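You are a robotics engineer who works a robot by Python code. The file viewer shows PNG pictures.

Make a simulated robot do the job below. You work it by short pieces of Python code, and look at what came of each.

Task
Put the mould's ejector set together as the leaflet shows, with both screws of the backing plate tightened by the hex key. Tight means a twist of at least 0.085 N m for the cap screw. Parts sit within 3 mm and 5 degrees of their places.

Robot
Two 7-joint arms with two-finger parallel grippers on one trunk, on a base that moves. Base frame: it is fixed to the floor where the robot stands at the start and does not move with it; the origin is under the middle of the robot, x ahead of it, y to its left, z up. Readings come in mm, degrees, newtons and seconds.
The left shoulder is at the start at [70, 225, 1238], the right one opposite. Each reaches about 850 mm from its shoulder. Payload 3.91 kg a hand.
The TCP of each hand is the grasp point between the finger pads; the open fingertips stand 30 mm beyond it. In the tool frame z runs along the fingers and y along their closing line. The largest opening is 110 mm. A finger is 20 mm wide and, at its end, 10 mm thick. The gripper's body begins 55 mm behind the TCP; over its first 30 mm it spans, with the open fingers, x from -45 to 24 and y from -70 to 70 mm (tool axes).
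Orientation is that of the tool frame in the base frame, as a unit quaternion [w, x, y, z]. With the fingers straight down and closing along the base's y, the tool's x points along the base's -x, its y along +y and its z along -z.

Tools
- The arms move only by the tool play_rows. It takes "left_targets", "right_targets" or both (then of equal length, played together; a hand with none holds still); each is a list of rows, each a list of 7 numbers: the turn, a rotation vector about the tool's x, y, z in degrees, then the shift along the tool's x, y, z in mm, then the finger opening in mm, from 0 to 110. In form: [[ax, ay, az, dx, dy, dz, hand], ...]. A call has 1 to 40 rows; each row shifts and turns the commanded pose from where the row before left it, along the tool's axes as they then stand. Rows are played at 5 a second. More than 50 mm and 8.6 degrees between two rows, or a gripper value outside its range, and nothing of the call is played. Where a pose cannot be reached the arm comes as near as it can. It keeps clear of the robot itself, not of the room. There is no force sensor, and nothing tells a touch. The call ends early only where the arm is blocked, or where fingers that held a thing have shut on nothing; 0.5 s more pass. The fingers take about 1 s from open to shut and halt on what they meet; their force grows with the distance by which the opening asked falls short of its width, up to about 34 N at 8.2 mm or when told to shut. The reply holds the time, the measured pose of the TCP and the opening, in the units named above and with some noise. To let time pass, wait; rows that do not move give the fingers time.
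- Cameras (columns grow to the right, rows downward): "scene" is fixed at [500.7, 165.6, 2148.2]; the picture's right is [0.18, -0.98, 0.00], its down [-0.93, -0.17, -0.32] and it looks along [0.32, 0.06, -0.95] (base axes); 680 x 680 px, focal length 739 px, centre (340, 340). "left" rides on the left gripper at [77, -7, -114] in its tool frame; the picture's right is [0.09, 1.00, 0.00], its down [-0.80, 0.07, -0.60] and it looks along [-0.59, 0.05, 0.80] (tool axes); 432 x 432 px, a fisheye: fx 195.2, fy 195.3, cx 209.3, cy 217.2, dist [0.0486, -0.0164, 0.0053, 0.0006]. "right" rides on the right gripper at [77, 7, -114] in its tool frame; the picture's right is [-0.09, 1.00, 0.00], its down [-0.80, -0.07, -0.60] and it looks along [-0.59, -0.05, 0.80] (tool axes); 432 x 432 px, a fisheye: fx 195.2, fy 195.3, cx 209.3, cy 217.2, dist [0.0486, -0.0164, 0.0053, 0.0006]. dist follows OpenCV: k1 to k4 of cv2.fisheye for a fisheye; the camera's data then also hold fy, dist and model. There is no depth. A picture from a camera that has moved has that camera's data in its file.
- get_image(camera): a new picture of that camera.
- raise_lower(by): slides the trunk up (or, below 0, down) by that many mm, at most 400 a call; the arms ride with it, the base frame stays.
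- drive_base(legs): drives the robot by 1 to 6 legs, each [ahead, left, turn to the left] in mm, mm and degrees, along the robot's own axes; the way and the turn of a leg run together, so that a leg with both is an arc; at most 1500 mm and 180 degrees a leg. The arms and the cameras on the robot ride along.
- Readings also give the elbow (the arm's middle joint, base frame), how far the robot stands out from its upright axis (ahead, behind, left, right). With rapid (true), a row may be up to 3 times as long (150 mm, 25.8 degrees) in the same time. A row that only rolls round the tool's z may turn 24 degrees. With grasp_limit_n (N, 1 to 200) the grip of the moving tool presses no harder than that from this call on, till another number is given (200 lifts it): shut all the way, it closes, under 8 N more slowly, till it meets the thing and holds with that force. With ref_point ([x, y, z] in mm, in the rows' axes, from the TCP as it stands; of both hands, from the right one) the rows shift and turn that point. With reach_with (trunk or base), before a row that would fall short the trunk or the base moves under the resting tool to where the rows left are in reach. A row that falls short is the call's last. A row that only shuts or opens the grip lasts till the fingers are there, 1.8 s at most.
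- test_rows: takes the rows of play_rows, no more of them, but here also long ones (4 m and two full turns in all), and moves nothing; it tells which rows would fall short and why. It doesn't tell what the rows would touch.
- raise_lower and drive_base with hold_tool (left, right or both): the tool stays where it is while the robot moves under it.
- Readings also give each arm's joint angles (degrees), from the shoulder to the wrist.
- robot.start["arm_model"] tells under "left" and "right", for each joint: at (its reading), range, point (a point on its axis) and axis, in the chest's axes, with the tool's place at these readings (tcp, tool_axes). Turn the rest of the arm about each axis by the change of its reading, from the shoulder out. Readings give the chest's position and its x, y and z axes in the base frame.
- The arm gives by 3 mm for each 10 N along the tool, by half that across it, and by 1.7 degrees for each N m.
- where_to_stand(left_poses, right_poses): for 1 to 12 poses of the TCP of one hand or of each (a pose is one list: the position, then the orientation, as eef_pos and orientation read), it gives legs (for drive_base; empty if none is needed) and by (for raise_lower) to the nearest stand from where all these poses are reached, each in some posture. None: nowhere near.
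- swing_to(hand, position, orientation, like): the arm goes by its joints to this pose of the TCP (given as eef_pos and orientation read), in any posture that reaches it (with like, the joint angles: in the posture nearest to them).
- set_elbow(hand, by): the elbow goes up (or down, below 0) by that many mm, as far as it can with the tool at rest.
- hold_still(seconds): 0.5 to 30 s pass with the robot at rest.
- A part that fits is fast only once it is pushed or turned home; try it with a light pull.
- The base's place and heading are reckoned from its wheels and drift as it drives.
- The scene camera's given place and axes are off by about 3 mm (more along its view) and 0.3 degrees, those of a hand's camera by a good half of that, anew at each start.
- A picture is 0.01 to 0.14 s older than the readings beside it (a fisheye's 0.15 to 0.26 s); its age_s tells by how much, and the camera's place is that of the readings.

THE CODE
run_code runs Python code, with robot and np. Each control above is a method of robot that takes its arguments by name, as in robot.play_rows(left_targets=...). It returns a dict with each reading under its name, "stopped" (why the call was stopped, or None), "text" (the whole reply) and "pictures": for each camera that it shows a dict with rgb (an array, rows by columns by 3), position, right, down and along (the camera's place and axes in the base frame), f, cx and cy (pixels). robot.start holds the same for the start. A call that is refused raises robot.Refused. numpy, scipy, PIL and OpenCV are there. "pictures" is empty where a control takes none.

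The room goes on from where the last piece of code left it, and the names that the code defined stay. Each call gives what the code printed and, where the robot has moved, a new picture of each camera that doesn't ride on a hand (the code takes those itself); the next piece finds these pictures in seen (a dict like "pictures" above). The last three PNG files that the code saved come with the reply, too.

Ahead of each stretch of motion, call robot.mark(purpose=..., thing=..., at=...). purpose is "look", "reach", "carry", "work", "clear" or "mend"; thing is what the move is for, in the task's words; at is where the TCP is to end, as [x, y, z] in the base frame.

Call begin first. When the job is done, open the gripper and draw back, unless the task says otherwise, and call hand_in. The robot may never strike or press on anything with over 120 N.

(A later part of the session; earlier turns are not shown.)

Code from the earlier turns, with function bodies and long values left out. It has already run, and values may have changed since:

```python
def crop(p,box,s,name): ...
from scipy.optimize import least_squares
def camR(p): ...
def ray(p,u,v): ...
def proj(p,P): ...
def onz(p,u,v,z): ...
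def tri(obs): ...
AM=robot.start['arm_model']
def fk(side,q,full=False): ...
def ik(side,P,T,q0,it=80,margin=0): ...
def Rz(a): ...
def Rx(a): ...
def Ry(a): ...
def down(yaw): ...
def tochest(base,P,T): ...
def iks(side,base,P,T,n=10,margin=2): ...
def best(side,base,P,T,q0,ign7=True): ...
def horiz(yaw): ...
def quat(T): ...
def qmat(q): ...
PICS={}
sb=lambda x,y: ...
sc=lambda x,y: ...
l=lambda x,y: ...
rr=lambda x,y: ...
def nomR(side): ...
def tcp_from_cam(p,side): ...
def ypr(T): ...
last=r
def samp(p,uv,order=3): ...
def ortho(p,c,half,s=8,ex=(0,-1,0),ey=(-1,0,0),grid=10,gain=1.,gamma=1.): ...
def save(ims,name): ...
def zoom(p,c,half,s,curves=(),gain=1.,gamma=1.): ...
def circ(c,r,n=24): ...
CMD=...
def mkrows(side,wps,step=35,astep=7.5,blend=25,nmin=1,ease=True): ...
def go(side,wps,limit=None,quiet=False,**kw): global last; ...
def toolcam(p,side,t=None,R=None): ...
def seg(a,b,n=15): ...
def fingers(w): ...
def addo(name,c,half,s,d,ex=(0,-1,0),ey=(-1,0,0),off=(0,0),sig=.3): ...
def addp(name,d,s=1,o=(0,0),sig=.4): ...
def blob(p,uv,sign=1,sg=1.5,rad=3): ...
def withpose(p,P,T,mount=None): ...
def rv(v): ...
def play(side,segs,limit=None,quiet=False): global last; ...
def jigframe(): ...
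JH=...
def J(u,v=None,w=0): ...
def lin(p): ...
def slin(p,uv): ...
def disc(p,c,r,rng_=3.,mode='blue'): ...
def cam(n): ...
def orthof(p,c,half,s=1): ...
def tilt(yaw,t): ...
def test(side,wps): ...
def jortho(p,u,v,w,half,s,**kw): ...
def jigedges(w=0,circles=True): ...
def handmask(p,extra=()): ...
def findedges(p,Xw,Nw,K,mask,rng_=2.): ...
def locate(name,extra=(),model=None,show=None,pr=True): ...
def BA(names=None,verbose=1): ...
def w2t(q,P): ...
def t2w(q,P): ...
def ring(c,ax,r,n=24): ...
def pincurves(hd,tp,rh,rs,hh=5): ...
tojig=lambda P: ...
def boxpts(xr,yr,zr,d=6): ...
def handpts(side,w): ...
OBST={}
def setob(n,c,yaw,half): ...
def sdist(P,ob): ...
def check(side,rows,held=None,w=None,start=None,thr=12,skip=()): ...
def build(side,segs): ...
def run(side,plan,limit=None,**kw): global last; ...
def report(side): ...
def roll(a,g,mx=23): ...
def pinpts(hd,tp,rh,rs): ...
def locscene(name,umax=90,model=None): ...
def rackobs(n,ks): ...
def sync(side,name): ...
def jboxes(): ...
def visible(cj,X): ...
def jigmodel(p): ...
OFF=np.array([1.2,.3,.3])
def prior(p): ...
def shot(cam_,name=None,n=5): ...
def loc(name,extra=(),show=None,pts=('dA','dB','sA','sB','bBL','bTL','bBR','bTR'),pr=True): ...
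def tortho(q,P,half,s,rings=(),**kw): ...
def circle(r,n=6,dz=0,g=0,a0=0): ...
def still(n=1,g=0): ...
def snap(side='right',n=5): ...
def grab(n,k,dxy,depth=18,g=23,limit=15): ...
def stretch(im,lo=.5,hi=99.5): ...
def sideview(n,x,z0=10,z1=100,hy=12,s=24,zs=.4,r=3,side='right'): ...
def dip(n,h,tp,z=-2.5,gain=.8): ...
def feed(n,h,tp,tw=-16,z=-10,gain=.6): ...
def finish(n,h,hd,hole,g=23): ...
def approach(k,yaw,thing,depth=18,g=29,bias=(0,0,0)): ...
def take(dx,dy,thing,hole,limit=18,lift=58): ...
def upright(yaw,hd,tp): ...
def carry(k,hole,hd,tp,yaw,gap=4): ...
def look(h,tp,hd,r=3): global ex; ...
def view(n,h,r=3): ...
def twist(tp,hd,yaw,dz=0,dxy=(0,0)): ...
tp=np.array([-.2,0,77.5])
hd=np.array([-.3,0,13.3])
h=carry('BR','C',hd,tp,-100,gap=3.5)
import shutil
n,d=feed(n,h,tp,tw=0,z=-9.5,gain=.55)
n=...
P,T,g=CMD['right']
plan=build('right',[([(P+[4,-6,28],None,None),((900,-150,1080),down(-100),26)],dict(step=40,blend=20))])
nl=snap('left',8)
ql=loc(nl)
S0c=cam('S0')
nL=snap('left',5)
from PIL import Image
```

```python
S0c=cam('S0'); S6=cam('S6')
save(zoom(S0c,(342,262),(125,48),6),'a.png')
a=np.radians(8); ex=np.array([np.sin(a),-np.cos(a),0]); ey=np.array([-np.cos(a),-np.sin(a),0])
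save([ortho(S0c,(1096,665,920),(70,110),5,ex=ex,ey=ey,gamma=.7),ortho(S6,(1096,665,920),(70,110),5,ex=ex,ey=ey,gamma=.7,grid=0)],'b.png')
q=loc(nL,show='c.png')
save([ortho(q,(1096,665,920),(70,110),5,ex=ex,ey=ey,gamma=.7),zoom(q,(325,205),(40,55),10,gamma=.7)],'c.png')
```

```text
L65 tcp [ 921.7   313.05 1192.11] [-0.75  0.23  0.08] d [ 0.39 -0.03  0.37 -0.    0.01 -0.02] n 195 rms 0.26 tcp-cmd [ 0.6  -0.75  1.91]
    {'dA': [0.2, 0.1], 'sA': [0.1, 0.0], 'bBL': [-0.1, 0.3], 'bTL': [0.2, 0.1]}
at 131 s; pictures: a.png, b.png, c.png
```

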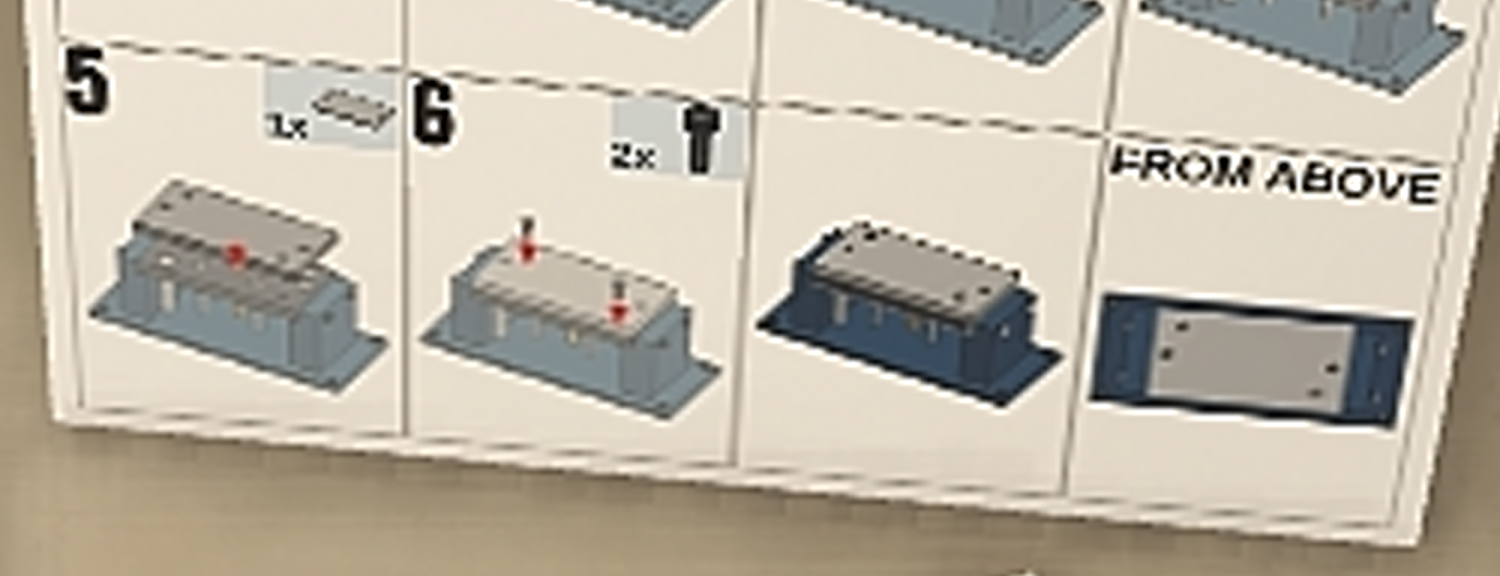

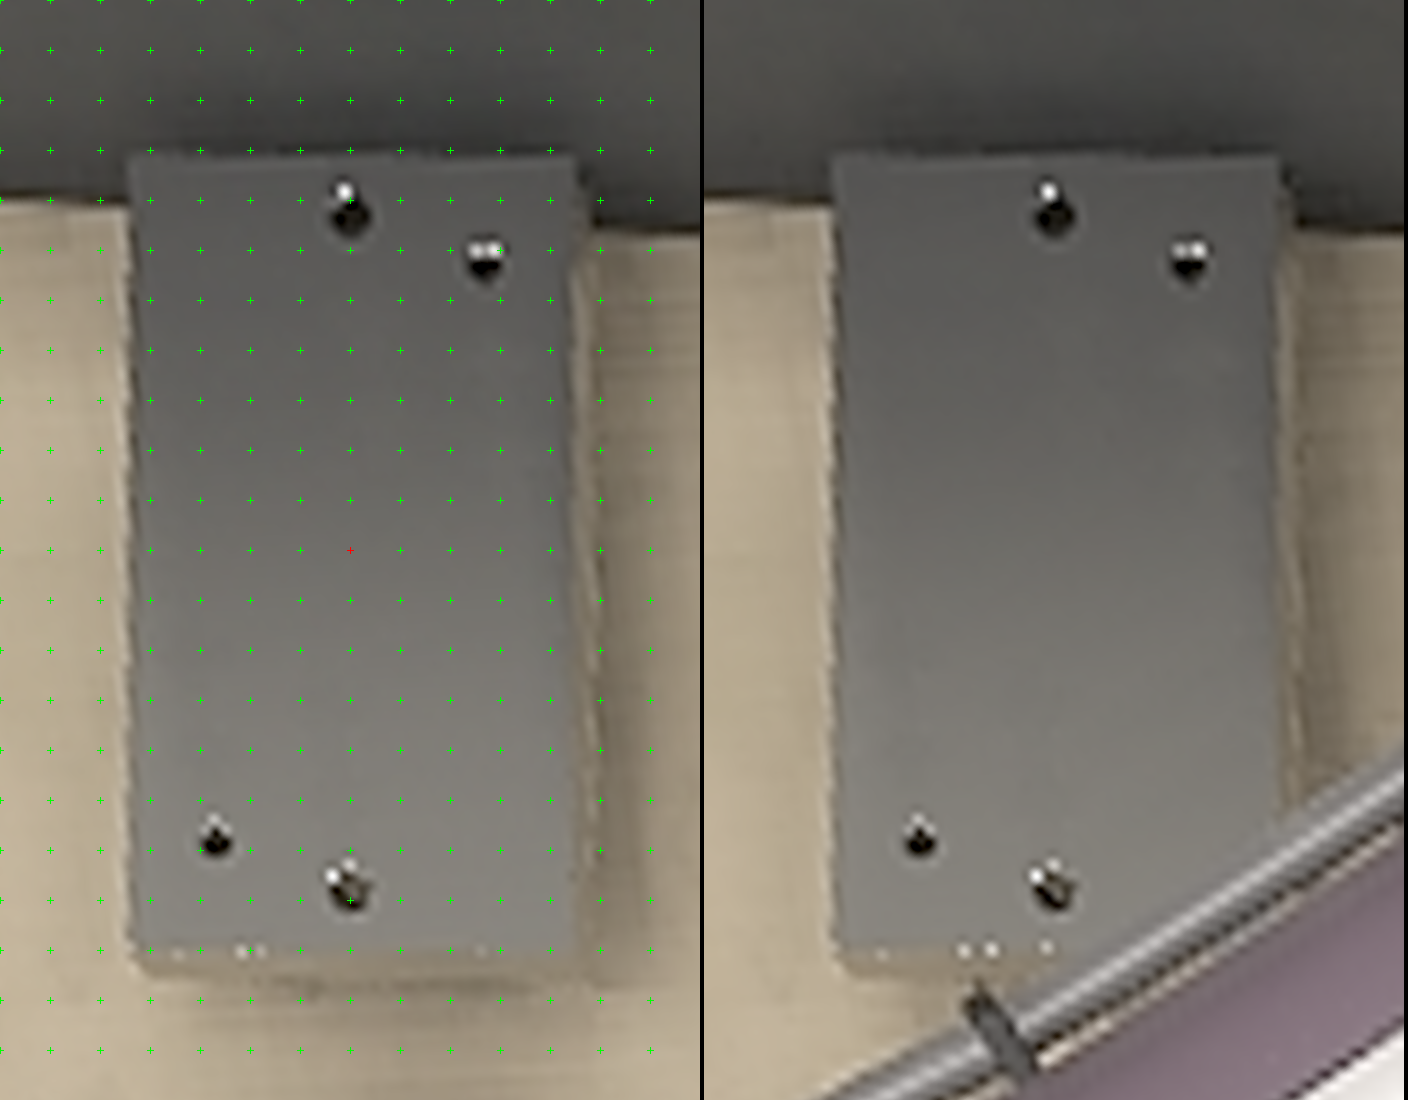

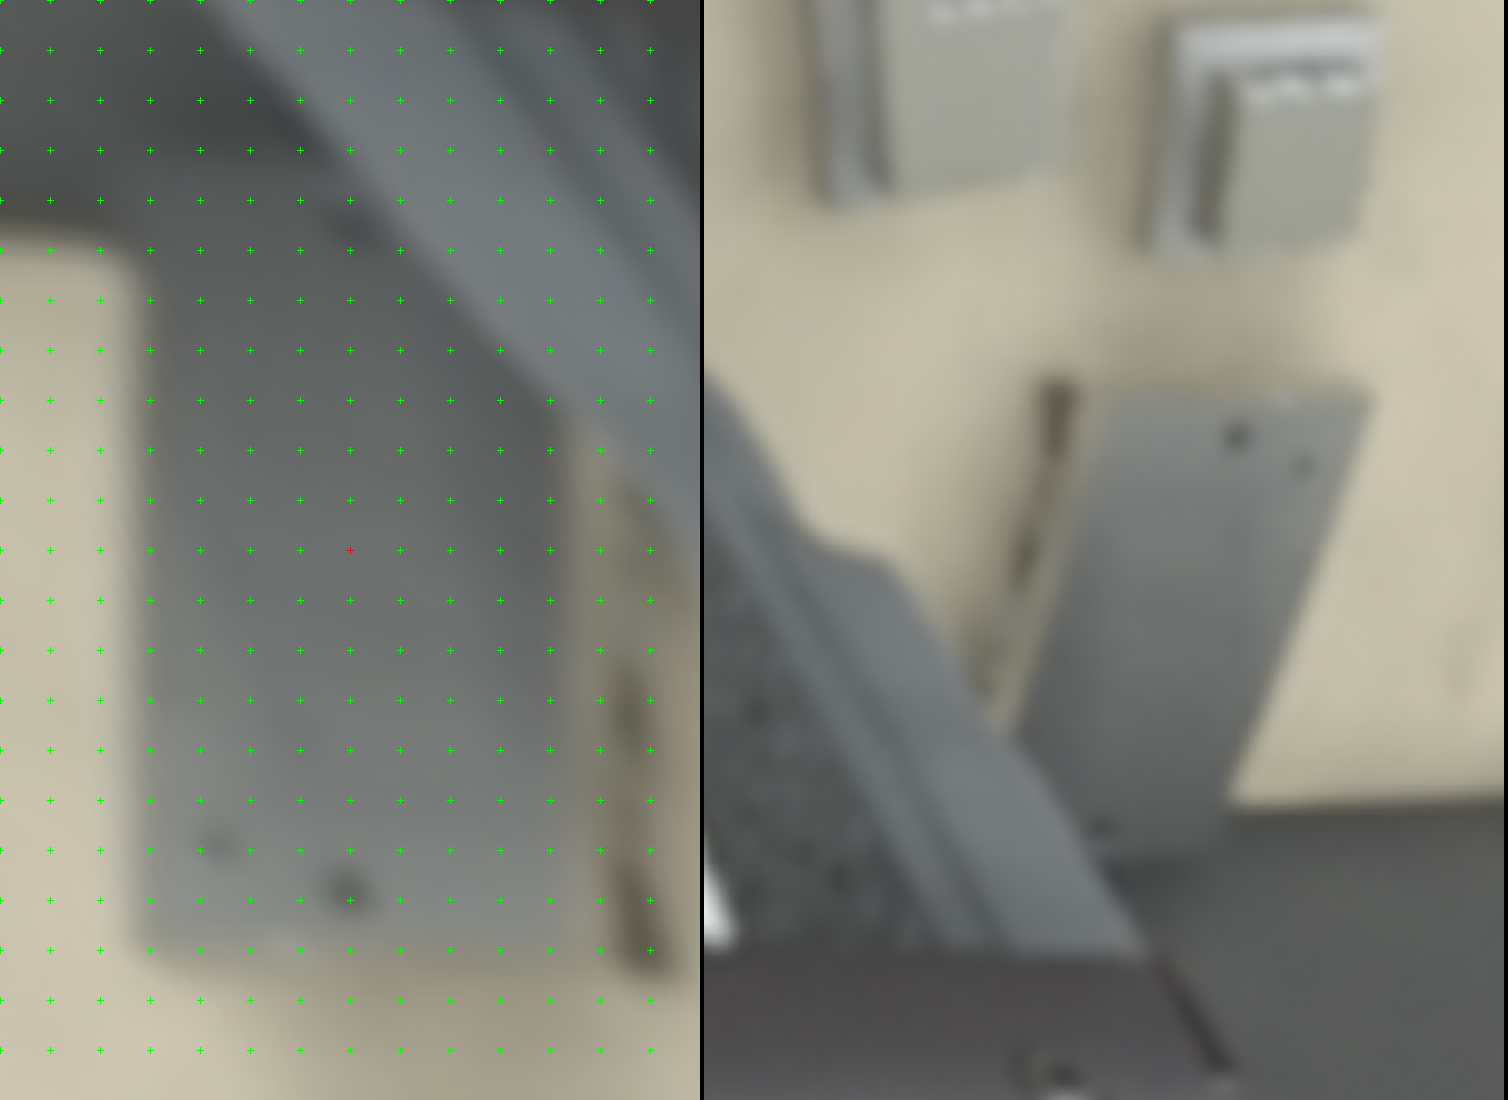

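```python
for u,v in ((20,163.5),(100,170),(190,177),(500,204),(640,216)): print(onz(S6,u,v,880.3))
qL=last['left_joint angles']; qR=last['right_joint angles']
for B in ((443.5,127,0,1240),(470,200,0,1240),(480,230,0,1240),(480,250,0,1240),(500,250,0,1240),(470,300,0,1240),(470,200,10,1240),(470,180,15,1240)):
    print(B,best('left',B,(1096,665,938),down(8),qL),best('left',B,(1090,664,1040),down(8),qL))
print()
for B in ((443.5,127,0,1240),(420,110,0,1240),(430,60,0,1240),(420,20,0,1240),(400,60,0,1240)):
    print(B,'\n L jig',best('left',B,J(0,0,35),down(-85),qL),best('left',B,J(0,0,80),down(-85),qL),'\n L key',best('left',B,(915,186,915),down(-151),qL),
     '\n R rack',best('right',B,(1059,-149,955),down(-100),qR),'\n R sA',best('right',B,J('sA',40),down(-100),qR),best('right',B,J('sA',110),down(-100),qR),'\n R sB',best('right',B,J('sB',40),down(-100),qR),best('right',B,J('sB',110),down(-100),qR))
print(robot.where_to_stand(left_poses=[[1096,665,938]+list(quat(down(8))),[1090,664,1040]+list(quat(down(8)))])['text'])
```

```text
[1161.72  933.84  880.3 ]
[1176.45  775.09  880.3 ]
[1193.58  597.89  880.3 ]
[1245.45   -3.96  880.3 ]
[1268.84 -270.6   880.3 ]
(443.5, 127, 0, 1240) (array([  83.,   28., -176.,    7.,   -1.,   76.,  159.]), -29, np.float64(1.98)) (array([  84.,   29., -176.,   -8.,    8.,   93.,  167.]), -29, np.float64(0.07))
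(470, 200, 0, 1240) (array([  92.,   25., -144.,   21.,  -67.,   49.,  104.]), 3, np.float64(0.0)) (array([ 105.,   25., -149.,   26.,  -78.,   53.,   97.]), -2, np.float64(0.01))
(480, 230, 0, 1240) (array([  97.,   32., -131.,   37.,  -71.,   33.,  107.]), 13, np.float64(0.0)) (array([ 111.,   32., -139.,   43.,  -78.,   39.,  106.]), 6, np.float64(0.0))
(480, 250, 0, 1240) (array([  98.,   32., -130.,   42.,  -70.,   31.,  111.]), 14, np.float64(0.0)) (array([ 113.,   32., -138.,   48.,  -77.,   37.,  110.]), 7, np.float64(0.0))
(500, 250, 0, 1240) (array([ 101.,   38., -129.,   53.,  -69.,   26.,  114.]), 15, np.float64(0.0)) (array([ 116.,   37., -136.,   57.,  -76.,   33.,  113.]), 8, np.float64(0.0))
(470, 300, 0, 1240) (array([  99.,   29., -129.,   46.,  -69.,   30.,  118.]), 15, np.float64(0.0)) (array([ 113.,   28., -136.,   51.,  -75.,   37.,  117.]), 9, np.float64(0.0))
(470, 200, 10, 1240) (array([  88.,    9., -169.,   15.,  -34.,   71.,  136.]), -22, np.float64(0.04)) (array([ 102.,    9., -170.,   24.,  -48.,   74.,  125.]), -23, np.float64(0.04))
(470, 180, 15, 1240) (array([  84.,    7., -179.,    7.,   -1.,   75.,  165.]), -32, np.float64(2.85)) (array([  95.,    6., -179.,   11.,  -16.,   84.,  152.]), -32, np.float64(0.1))

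(443.5, 127, 0, 1240) 
 L jig (array([ 122.,   -3., -113.,  105.,  -57.,   25.,  114.]), 20, np.float64(0.0)) (array([ 130.,   -2., -112.,  106.,  -56.,   32.,  115.]), 21, np.float64(0.0)) 
 L key (array([ 106.,   15., -123.,   95.,  -60.,   13.,   18.]), 24, np.float64(0.0)) 
 R rack (array([ 104.,   26., -129.,   60.,  -68.,   27., -135.]), 16, np.float64(0.0)) 
 R sA (array([ 125.,   12., -119.,  115.,  -57.,   23.,  -69.]), 27, np.float64(0.0)) (array([ 136.,   13., -117.,  115.,  -57.,   35.,  -69.]), 27, np.float64(0.0)) 
 R sB (array([ 128.,   37., -123.,  135.,  -64.,   16.,  -78.]), 9, np.float64(0.0)) (array([ 142.,   38., -121.,  135.,  -65.,   31.,  -78.]), 9, np.float64(0.0))
(420, 110, 0, 1240) 
 L jig (array([ 122.,   -1., -116.,  104.,  -57.,   26.,  110.]), 22, np.float64(0.0)) (array([ 130.,    0., -115.,  104.,  -56.,   33.,  110.]), 23, np.float64(0.0)) 
 L key (array([ 105.,   17., -123.,   91.,  -61.,   14.,   13.]), 23, np.float64(0.0)) 
 R rack (array([ 102.,   19., -130.,   49.,  -69.,   31., -138.]), 15, np.float64(0.0)) 
 R sA (array([ 124.,    8., -120.,  108.,  -57.,   25.,  -72.]), 27, np.float64(0.0)) (array([ 135.,    9., -119.,  108.,  -57.,   36.,  -72.]), 27, np.float64(0.0)) 
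 R sB (array([ 127.,   33., -123.,  129.,  -62.,   18.,  -79.]), 15, np.float64(0.0)) (array([ 140.,   33., -122.,  129.,  -63.,   31.,  -79.]), 15, np.float64(0.0))
(430, 60, 0, 1240) 
 L jig (array([ 124.,    8., -118.,  113.,  -56.,   23.,  109.]), 28, np.float64(0.0)) (array([ 132.,    9., -117.,  114.,  -55.,   30.,  110.]), 29, np.float64(0.0)) 
 L key (array([ 106.,   26., -124.,   97.,  -62.,   11.,    9.]), 22, np.float64(0.0)) 
 R rack (array([ 103.,   17., -129.,   55.,  -67.,   30., -130.]), 17, np.float64(0.0)) 
 R sA (array([ 123.,    0., -117.,  103.,  -57.,   27.,  -68.]), 23, np.float64(0.0)) (array([ 134.,    1., -116.,  103.,  -56.,   38.,  -67.]), 24, np.float64(0.0)) 
 R sB (array([ 127.,   23., -120.,  127.,  -59.,   19.,  -70.]), 17, np.float64(0.0)) (array([ 139.,   25., -117.,  127.,  -59.,   32.,  -70.]), 17, np.float64(0.0))
(420, 20, 0, 1240) 
 L jig (array([ 125.,   15., -120.,  116.,  -57.,   22.,  104.]), 27, np.float64(0.0)) (array([ 132.,   16., -119.,  117.,  -57.,   29.,  104.]), 27, np.float64(0.0)) 
 L key (array([ 106.,   31., -124.,   96.,  -63.,   11.,    2.]), 21, np.float64(0.0)) 
 R rack (array([ 101.,   10., -129.,   49.,  -68.,   33., -128.]), 16, np.float64(0.0)) 
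 R sA (array([ 120.,   -7., -115.,   93.,  -59.,   29.,  -69.]), 16, np.float64(0.0)) (array([ 132.,   -6., -114.,   94.,  -58.,   40.,  -68.]), 17, np.float64(0.0)) 
 R sB (array([ 126.,   15., -119.,  120.,  -57.,   21.,  -67.]), 24, np.float64(0.0)) (array([ 137.,   17., -116.,  121.,  -57.,   34.,  -67.]), 23, np.float64(0.0))
(400, 60, 0, 1240) 
 L jig (array([ 123.,    7., -119.,  107.,  -57.,   24.,  104.]), 27, np.float64(0.0)) (array([ 130.,    8., -119.,  108.,  -56.,   32.,  105.]), 28, np.float64(0.0)) 
 L key (array([ 105.,   23., -124.,   89.,  -62.,   14.,    5.]), 22, np.float64(0.0)) 
 R rack (array([  98.,    8., -132.,   37.,  -70.,   37., -137.]), 14, np.float64(0.0)) 
 R sA (array([ 121.,   -1., -118.,   96.,  -58.,   28.,  -73.]), 22, np.float64(0.0)) (array([ 132.,   -0., -118.,   97.,  -57.,   39.,  -72.]), 23, np.float64(0.0)) 
 R sB (array([ 126.,   22., -122.,  121.,  -59.,   21.,  -75.]), 23, np.float64(0.0)) (array([ 138.,   23., -120.,  121.,  -59.,   33.,  -75.]), 23, np.float64(0.0))
legs: [[150.0, 75.0, 0.0]]
by: 0.0
at 131 s; pictures: scene
```

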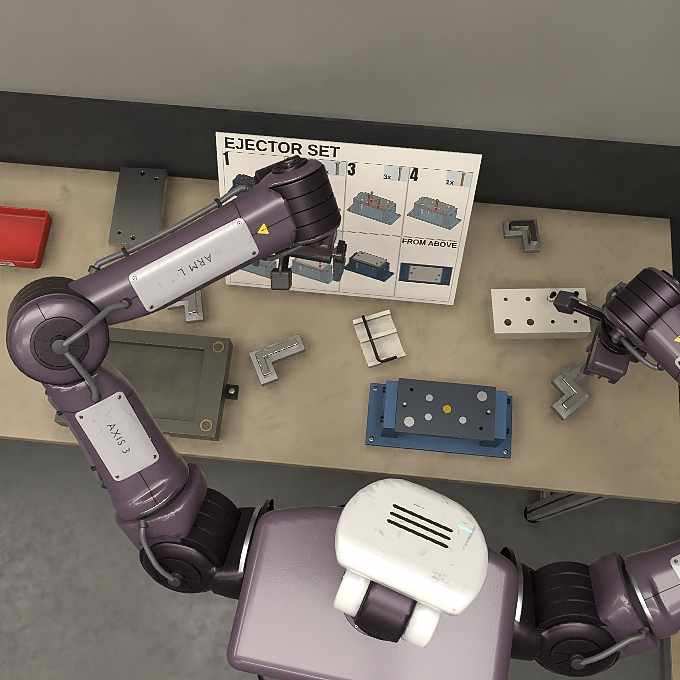

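```python
PL=np.array([1096.,665.,920.])
robot.mark(purpose='reach',thing='backing plate',at=[1096,665,936])
last=robot.drive_base(legs=[[46,123,0.4]]); print(last['text'])
CMD['left']=[last['left_eef_pos']+OFF,qmat(last['left_orientation']),110.]
CMD['right']=[last['right_eef_pos']+OFF,qmat(last['right_orientation']),26.]
nL=snap('left',5); nR=snap('right',5)
print(prior(PICS[nL])[0],ypr(prior(PICS[nL])[1]),prior(PICS[nR])[0],ypr(prior(PICS[nR])[1]))
q=loc(nR,show='a.png'); q2=loc(nL,show='b.png')
crop(PICS[nL],(0,0,432,432),2.5,'c.png')
```

```text
clock: 132.8
left_eef_pos: [966.1, 441.0, 1190.8]
left_orientation: [-0.002, 0.0, 1.0, 0.0]
left_grip_width: 109.8
left_joint angles: [143.7, 31.8, -124.6, 97.7, -83.9, 42.8, 144.2]
left_elbow: [727.9, 621.4, 1441.8]
right_eef_pos: [948.0, -20.7, 1079.0]
right_orientation: [0.003, 0.765, 0.644, -0.001]
right_grip_width: 25.0
right_joint angles: [137.6, 49.2, -131.6, 109.5, -78.0, 25.9, -118.3]
right_elbow: [709.1, -192.1, 1384.5]
trunk travel left (down, up): [-735.0, 205.0]
robot x, y, heading: [490.4, 250.7, -0.3]
stands out: [529.0, 265.0, 448.0, 522.0]
chest position: [495.6, 252.0, 1240.1]
chest axes: [[1.0, -0.0023, -0.0042], [0.0023, 1.0, -0.0001], [0.0042, 0.0001, 1.0]]
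[ 966.91  442.34 1191.24] [-0.1   0.27 -0.04] [ 948.69  -19.5  1079.57] [-99.8   -0.29   0.21]
R67 tcp [ 948.6   -18.87 1080.14] [-99.85  -0.34   0.06] d [-0.09  0.63  0.57 -0.02  0.15 -0.05] n 285 rms 0.23 tcp-cmd [-0.6   1.53  0.84]
    {'dA': [0.2, 0.1], 'dB': [0.2, -0.1], 'sA': [0.1, -0.2], 'sB': [0.0, -0.0], 'bTL': [0.2, 0.4]}
L66 tcp [ 967.11  442.76 1190.91] [-0.1   0.23  0.04] d [ 0.2   0.41 -0.33  0.08 -0.04  0.  ] n 4 rms 0.10 tcp-cmd [-0.19  1.46 -0.19]
    {'bTL': [0.4, 0.7]}
at 133 s; pictures: scene, a.png, b.png, c.png
```

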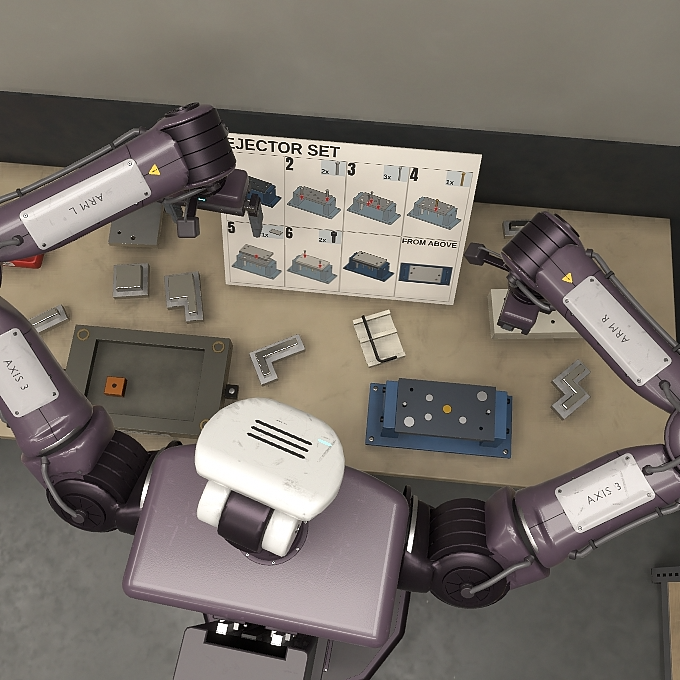

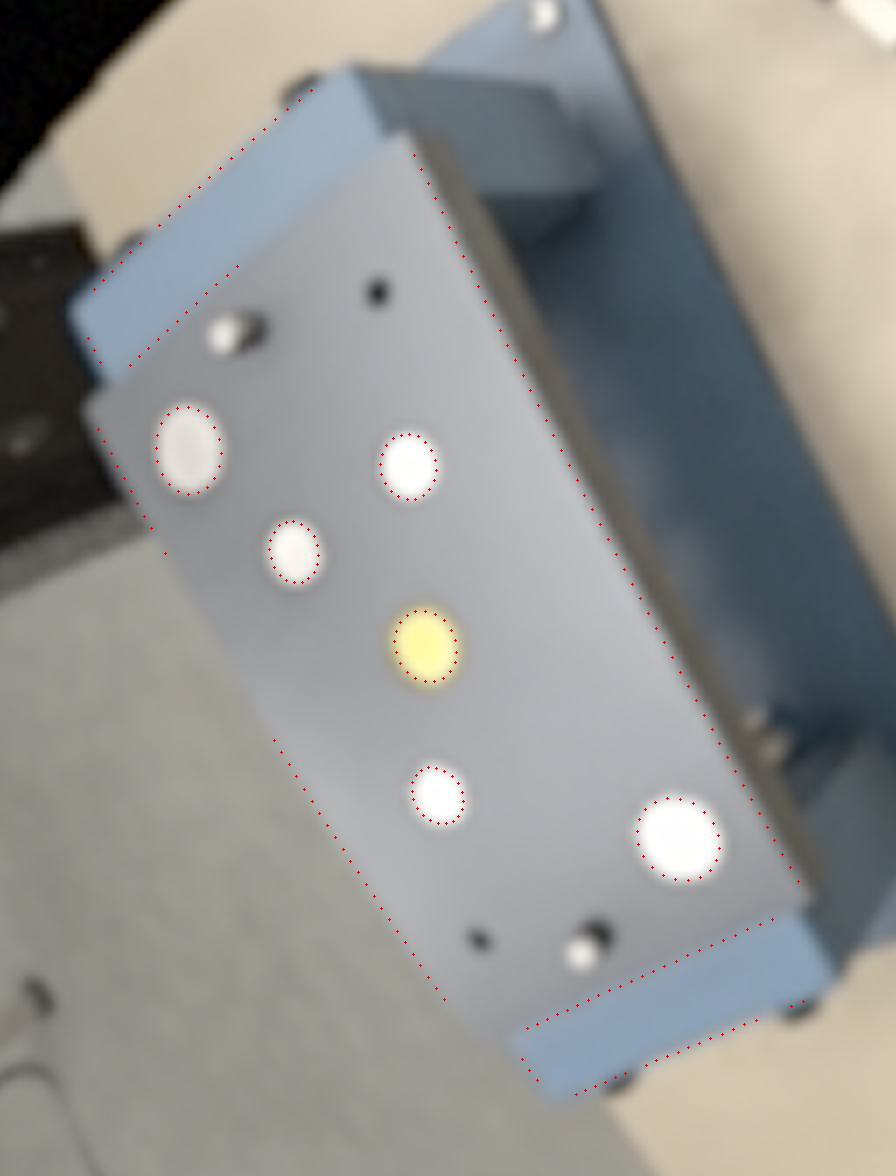

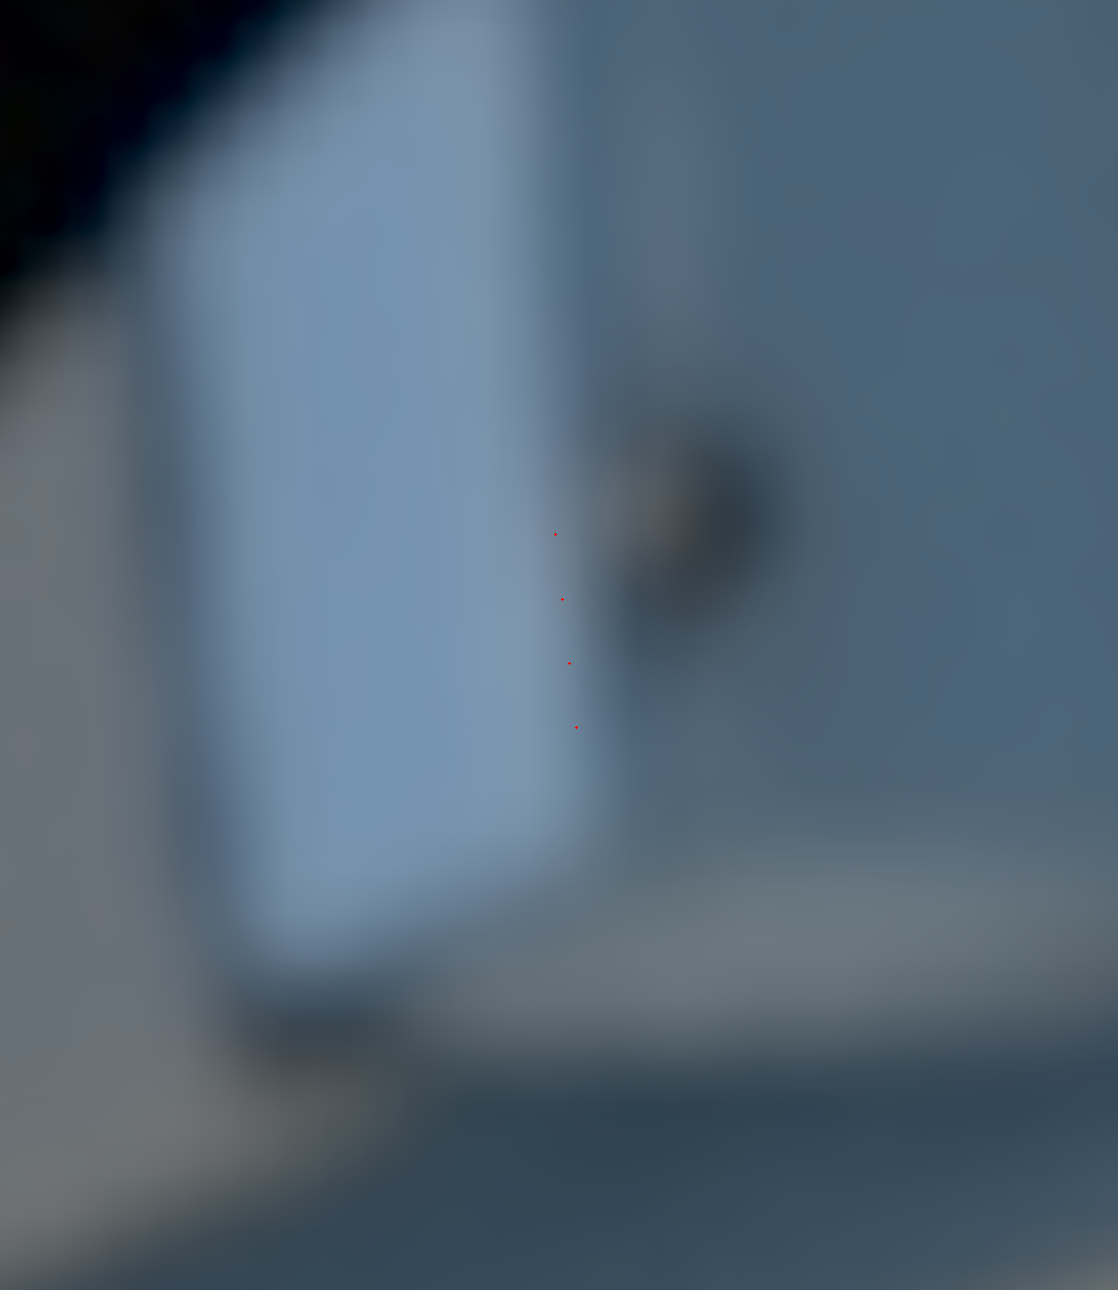

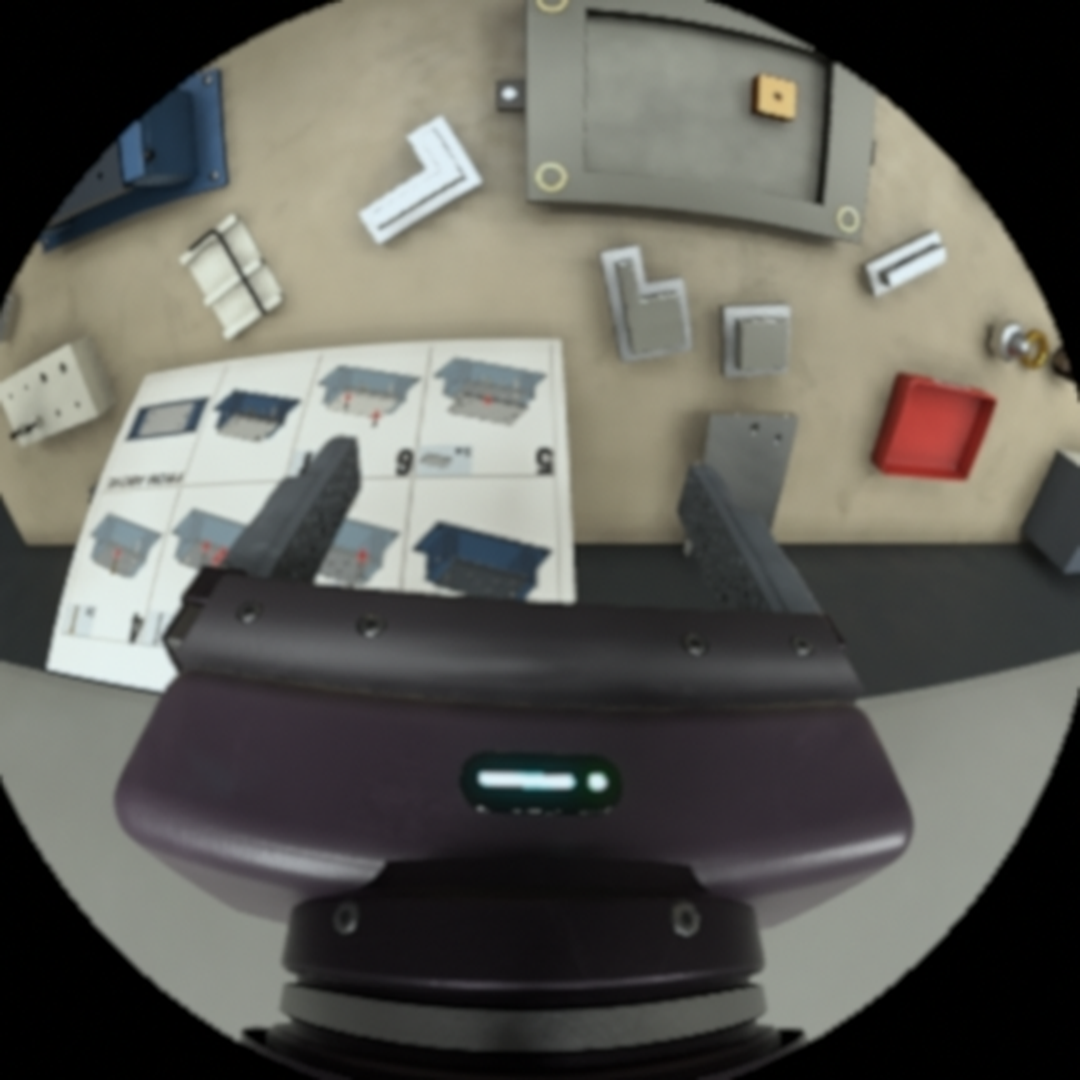

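```python
OFF=np.array([1.2,0.9,0.3])
CMD['left']=[np.array([967.,442.8,1190.5]),down(-0.1),110.]
CMD['right']=[np.array([949.,-19.2,1080.]),down(-99.8),26.]
setob('wall',(1187+20,667,1300),5,(20,900,450))
setob('leafL',(1070,470,1008),5,(78,12,130))
plan=build('left',[([((1050,650,1110),down(6),None),((1094,664.7,985),down(8),None)],dict(step=45,blend=90)),still(1,110)])
check('left',plan[0],thr=45); print(robot.test_rows(left_targets=plan[0])['text'])
```

```text
rows 11 clearance {('fing', 'leafL'): (-9.1, 2)} end [1094.   664.7  985. ]
every row is in reach
at 133 s; pictures: scene
```

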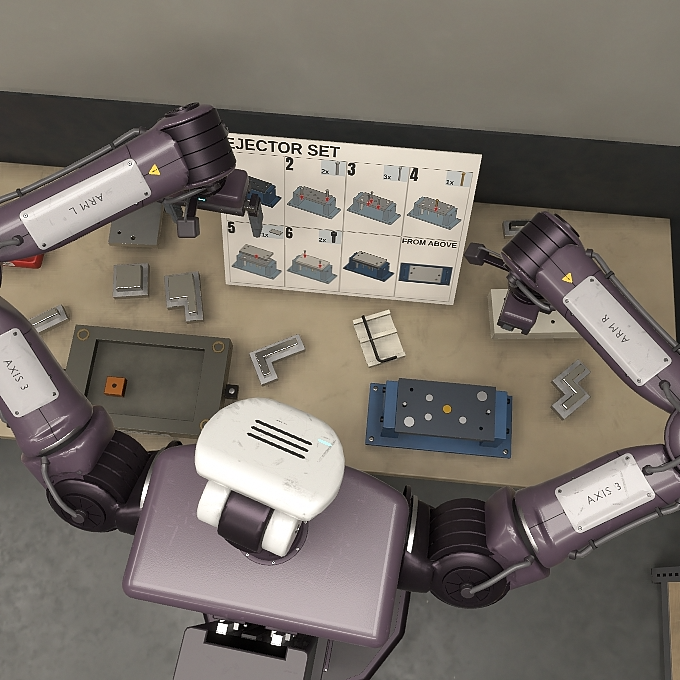

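```python
OBST.pop('leafL'); print(OBST['leaf'][1])
o=check('left',plan[0],thr=80)
assert abs(OBST['leaf'][1][0,2]-.5)<.05
run('left',plan); nA=snap('left',6); q=cam(nA); print(q['tcp'],ypr(q['T']))
crop(PICS[nA],(0,0,432,432),2.5,'a.png')
save([ortho(q,PL,(70,110),5,ex=ex,ey=ey,gamma=.8)],'b.png')
```

```text
[[ 0.86 -0.09  0.5 ]
 [ 0.08  1.    0.04]
 [-0.5   0.    0.87]]
rows 11 clearance {('fing', 'leaf'): (76.3, 4), ('body', 'wall'): (46.9, 10), ('fing', 'table'): (74.7, 9), ('fing', 'wall'): (79.2, 10)} end [1094.   664.7  985. ]
left cmd [1094.   664.7  985. ] meas-cmd [-4.2 -0.8  1.5] [ 0.01 -0.11  0.02] w 109.8 j [110.2, 37.7, -134.9, 56.4, -70.8, 30.7, 116.0] chest 1240.4 t 136.3
[1090.9   665.36  987.39] [ 7.97 -0.05 -0.03]
at 136 s; pictures: scene, a.png, b.png
```

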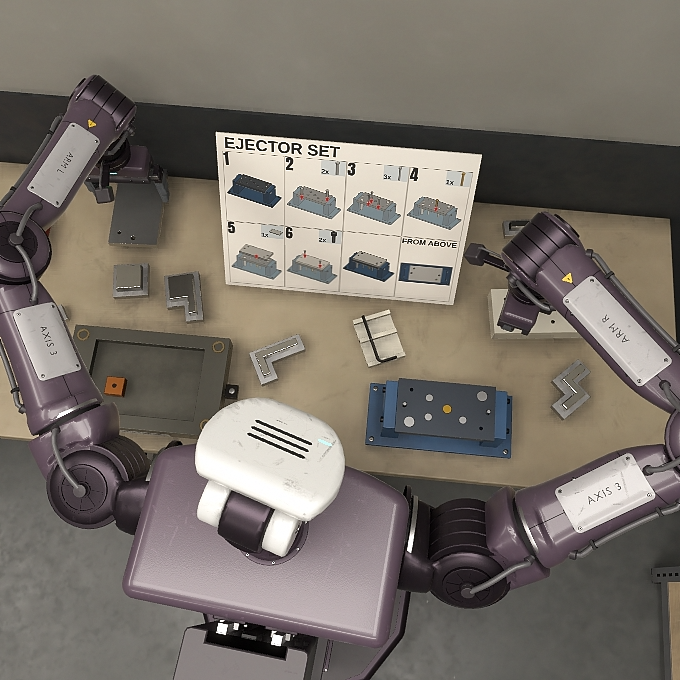

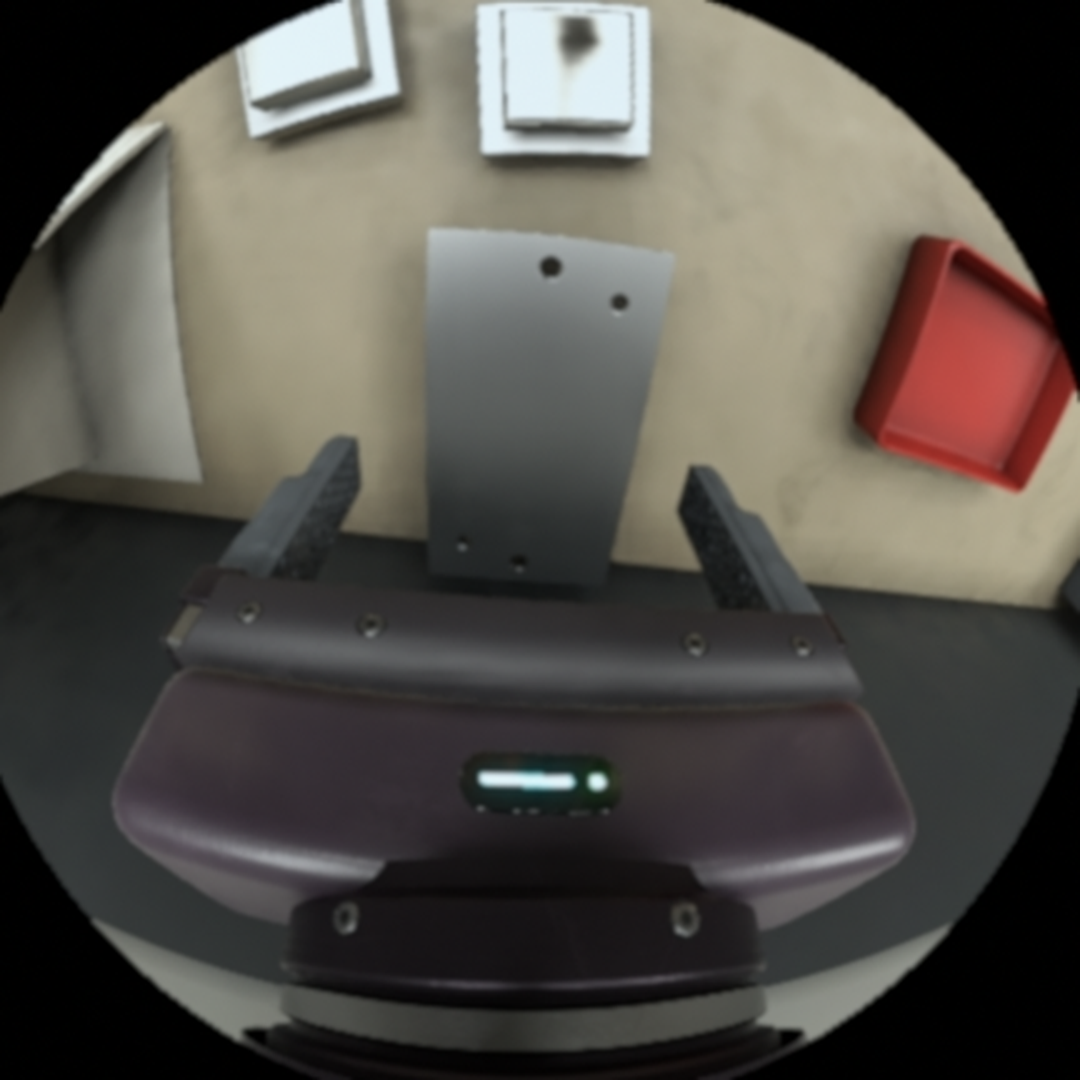

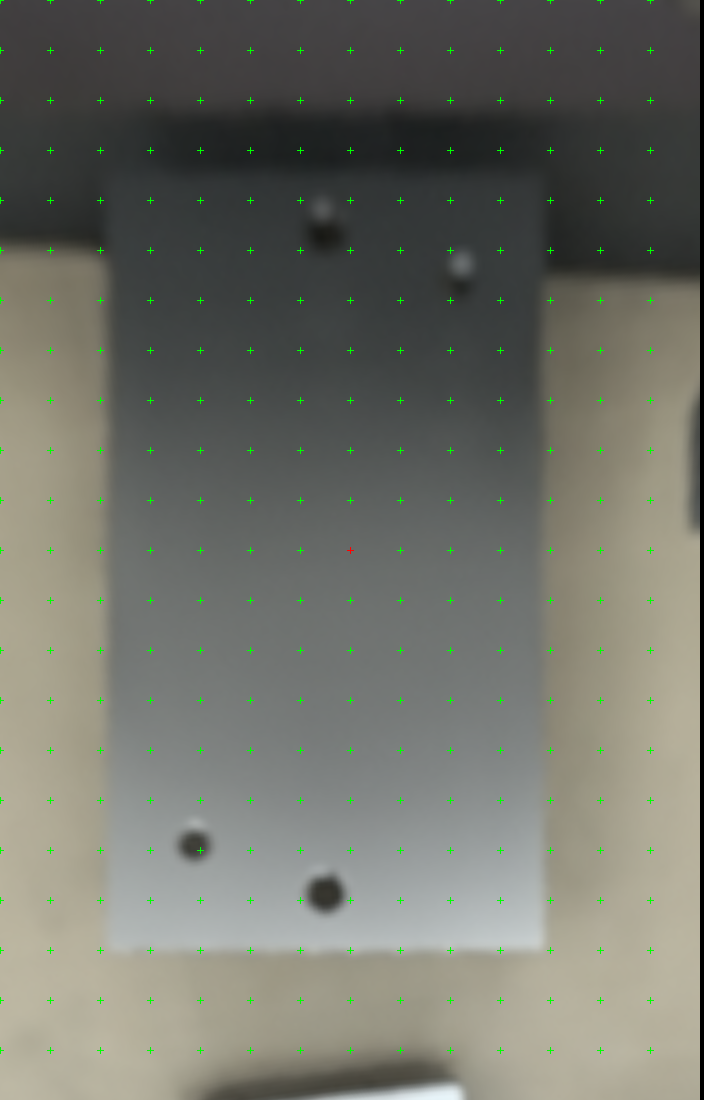

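```python
def platemodel(sides=((0,-1),(0,1),(1,-1),(1,1))):
    X=[];N=[]
    for ax,s in sides:
        L=(45,80)[ax]
        for t in np.arange(-L+3,L-2.9,2.):
            x=np.zeros(3); x[ax]=s*(80,45)[ax]; x[1-ax]=t; n=np.zeros(3); n[ax]=s; X.append(x); N.append(n)
    return np.array(X),np.array(N)
def fitplate(q,c0,R0,sig=(5,5,5,.05,.05,2),show=None,sides=((0,-1),(0,1),(1,-1),(1,1)),rgs=(3,2,1.3),mask=None):
    X,N=platemodel(sides); K=np.zeros(len(X)); mask=handmask(q) if mask is None else mask; x=np.zeros(6)
    W=lambda x:(c0+x[:3]+X@(rv(x[3:])@R0).T)
    for rg in rgs:
        ok,uv,n=findedges(q,W(x),N@R0.T,K,mask,rg)
        f=lambda x:np.r_[((proj(q,W(x)[ok])-uv[ok])*n[ok]).sum(1)/.3,x/np.array(sig)]
        s=least_squares(f,x,loss='soft_l1'); x=s.x
    c,R=c0+x[:3],rv(x[3:])@R0; print('plate',c,'d',x,'n',ok.sum(),'rms',(s.fun[:-6]*.3).std().round(2))
    if show:
        u=proj(q,W(x)); cc=(u.min(0)+u.max(0))/2; hh=np.ceil((u.max(0)-u.min(0))/2+12)
        save(zoom(q,cc,hh,int(550/hh.max()),[W(x)[ok],np.vstack([c+circ((*JH[k],0),4.2 if k[0]=='d' else 3.3,14)@R.T for k in ('dA','dB','sA','sB')])],gamma=.7),show)
    return c,R
PLc,PLR=fitplate(q,np.array([1095.5,670,915.]),Rz(8),show='a.png')
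print(np.degrees(np.arctan2(PLR[1,0],PLR[0,0])))
# side face seen from L65, L66 and scene: vertical-plane ortho on the plate's right side
ims=[]
for n in ('L65','L66','S0'):
    p=cam(n); uv=blob(p,proj(p,PLc+PLR@[-68,0,0]),-1,1.3,4); d=onz(p,*uv,PLc[2])-(PLc+PLR@[-68,0,0]); print(n,d)
    ims.append(stretch(ortho(p,PLc+d+PLR@[-30,-45,-10],(70,30),8,ex=PLR[:,0],ey=(0,0,-1),gamma=.8)))
save(np.vstack(ims),'b.png')
```

```text
plate [1095.26  670.32  914.8 ] d [-0.24  0.32 -0.2   0.01  0.01  0.02] n 159 rms 0.22
8.022800269553503
L65 [ 2.47 -0.18 -0.01]
L66 [-0.94 -0.44 -0.01]
S0 [ 1.53 -3.19 -0.01]
at 136 s; pictures: a.png, b.png
```

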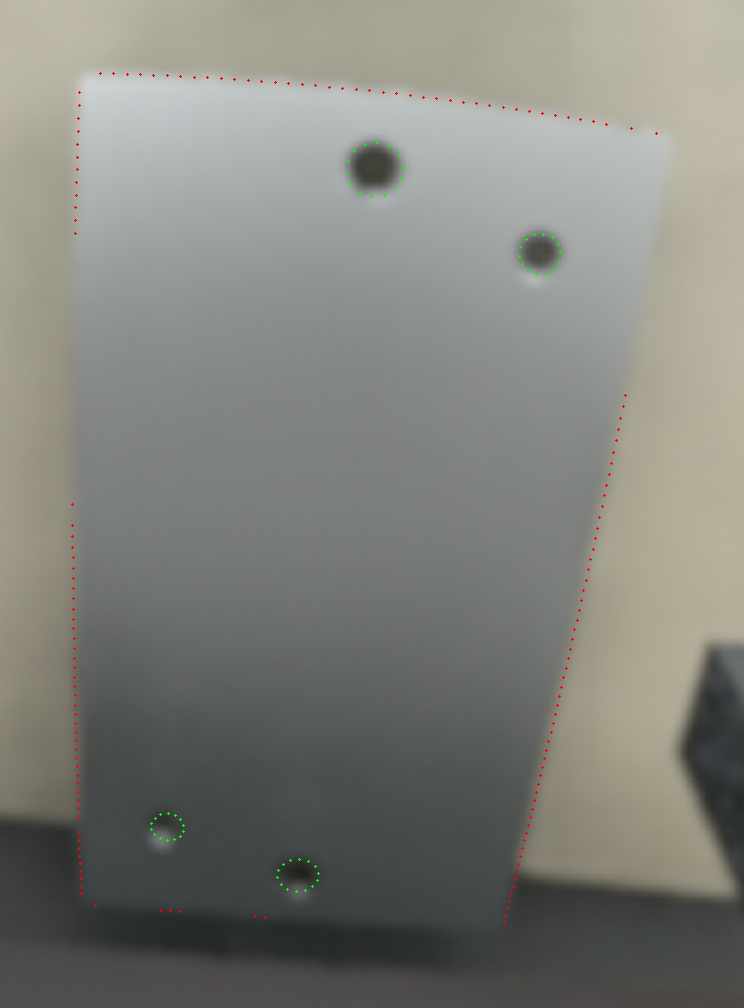

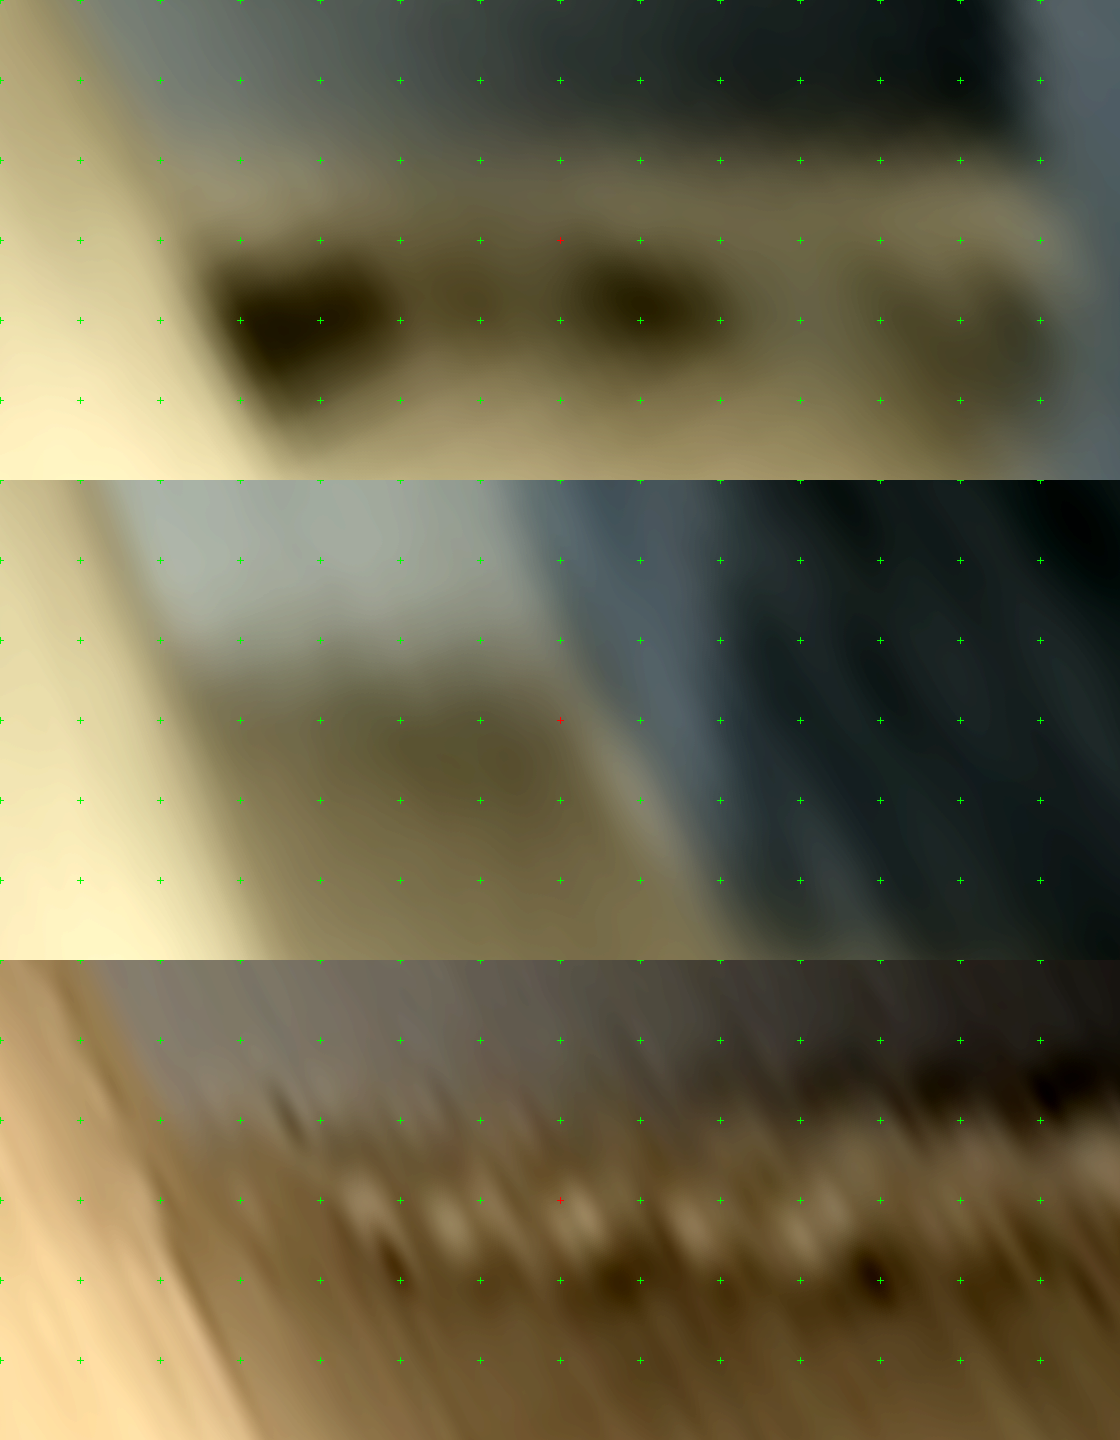

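```python
robot.mark(purpose='reach',thing='backing plate',at=[1095,670,932])
plan=build('left',[([((1096,670.2,962),down(8.02),None),((1096,670.2,931.3),None,100)],dict(step=22,blend=15)),still(1,100)])
run('left',plan,limit=200); nB=snap('left',6); q=cam(nB); print(q['tcp'],ypr(q['T']))
c,R=fitplate(q,PLc,PLR,show='a.png'); print('in tool',(c-q['tcp'])@q['T'],(q['T'].T@R).round(4))
crop(PICS[nB],(0,0,432,432),2.5,'b.png')
```

```text
left cmd [1096.   670.2  931.3] meas-cmd [-2.4 -1.  -1. ] [-0.14  0.33  0.  ] w 99.8 j [101.0, 36.8, -130.9, 50.4, -67.9, 28.4, 114.1] chest 1239.9 t 137.4
[1094.38  670.96  930.98] [ 8.02  0.41 -0.1 ]
plate [1095.67  669.    912.32] d [ 0.41 -1.32 -2.48  0.   -0.02  0.04] n 111 rms 0.15
in tool [-1.14 -2.09 18.65] [[-1.    0.    0.01]
 [ 0.    1.   -0.  ]
 [-0.01 -0.   -1.  ]]
at 137 s; pictures: scene, a.png, b.png
```

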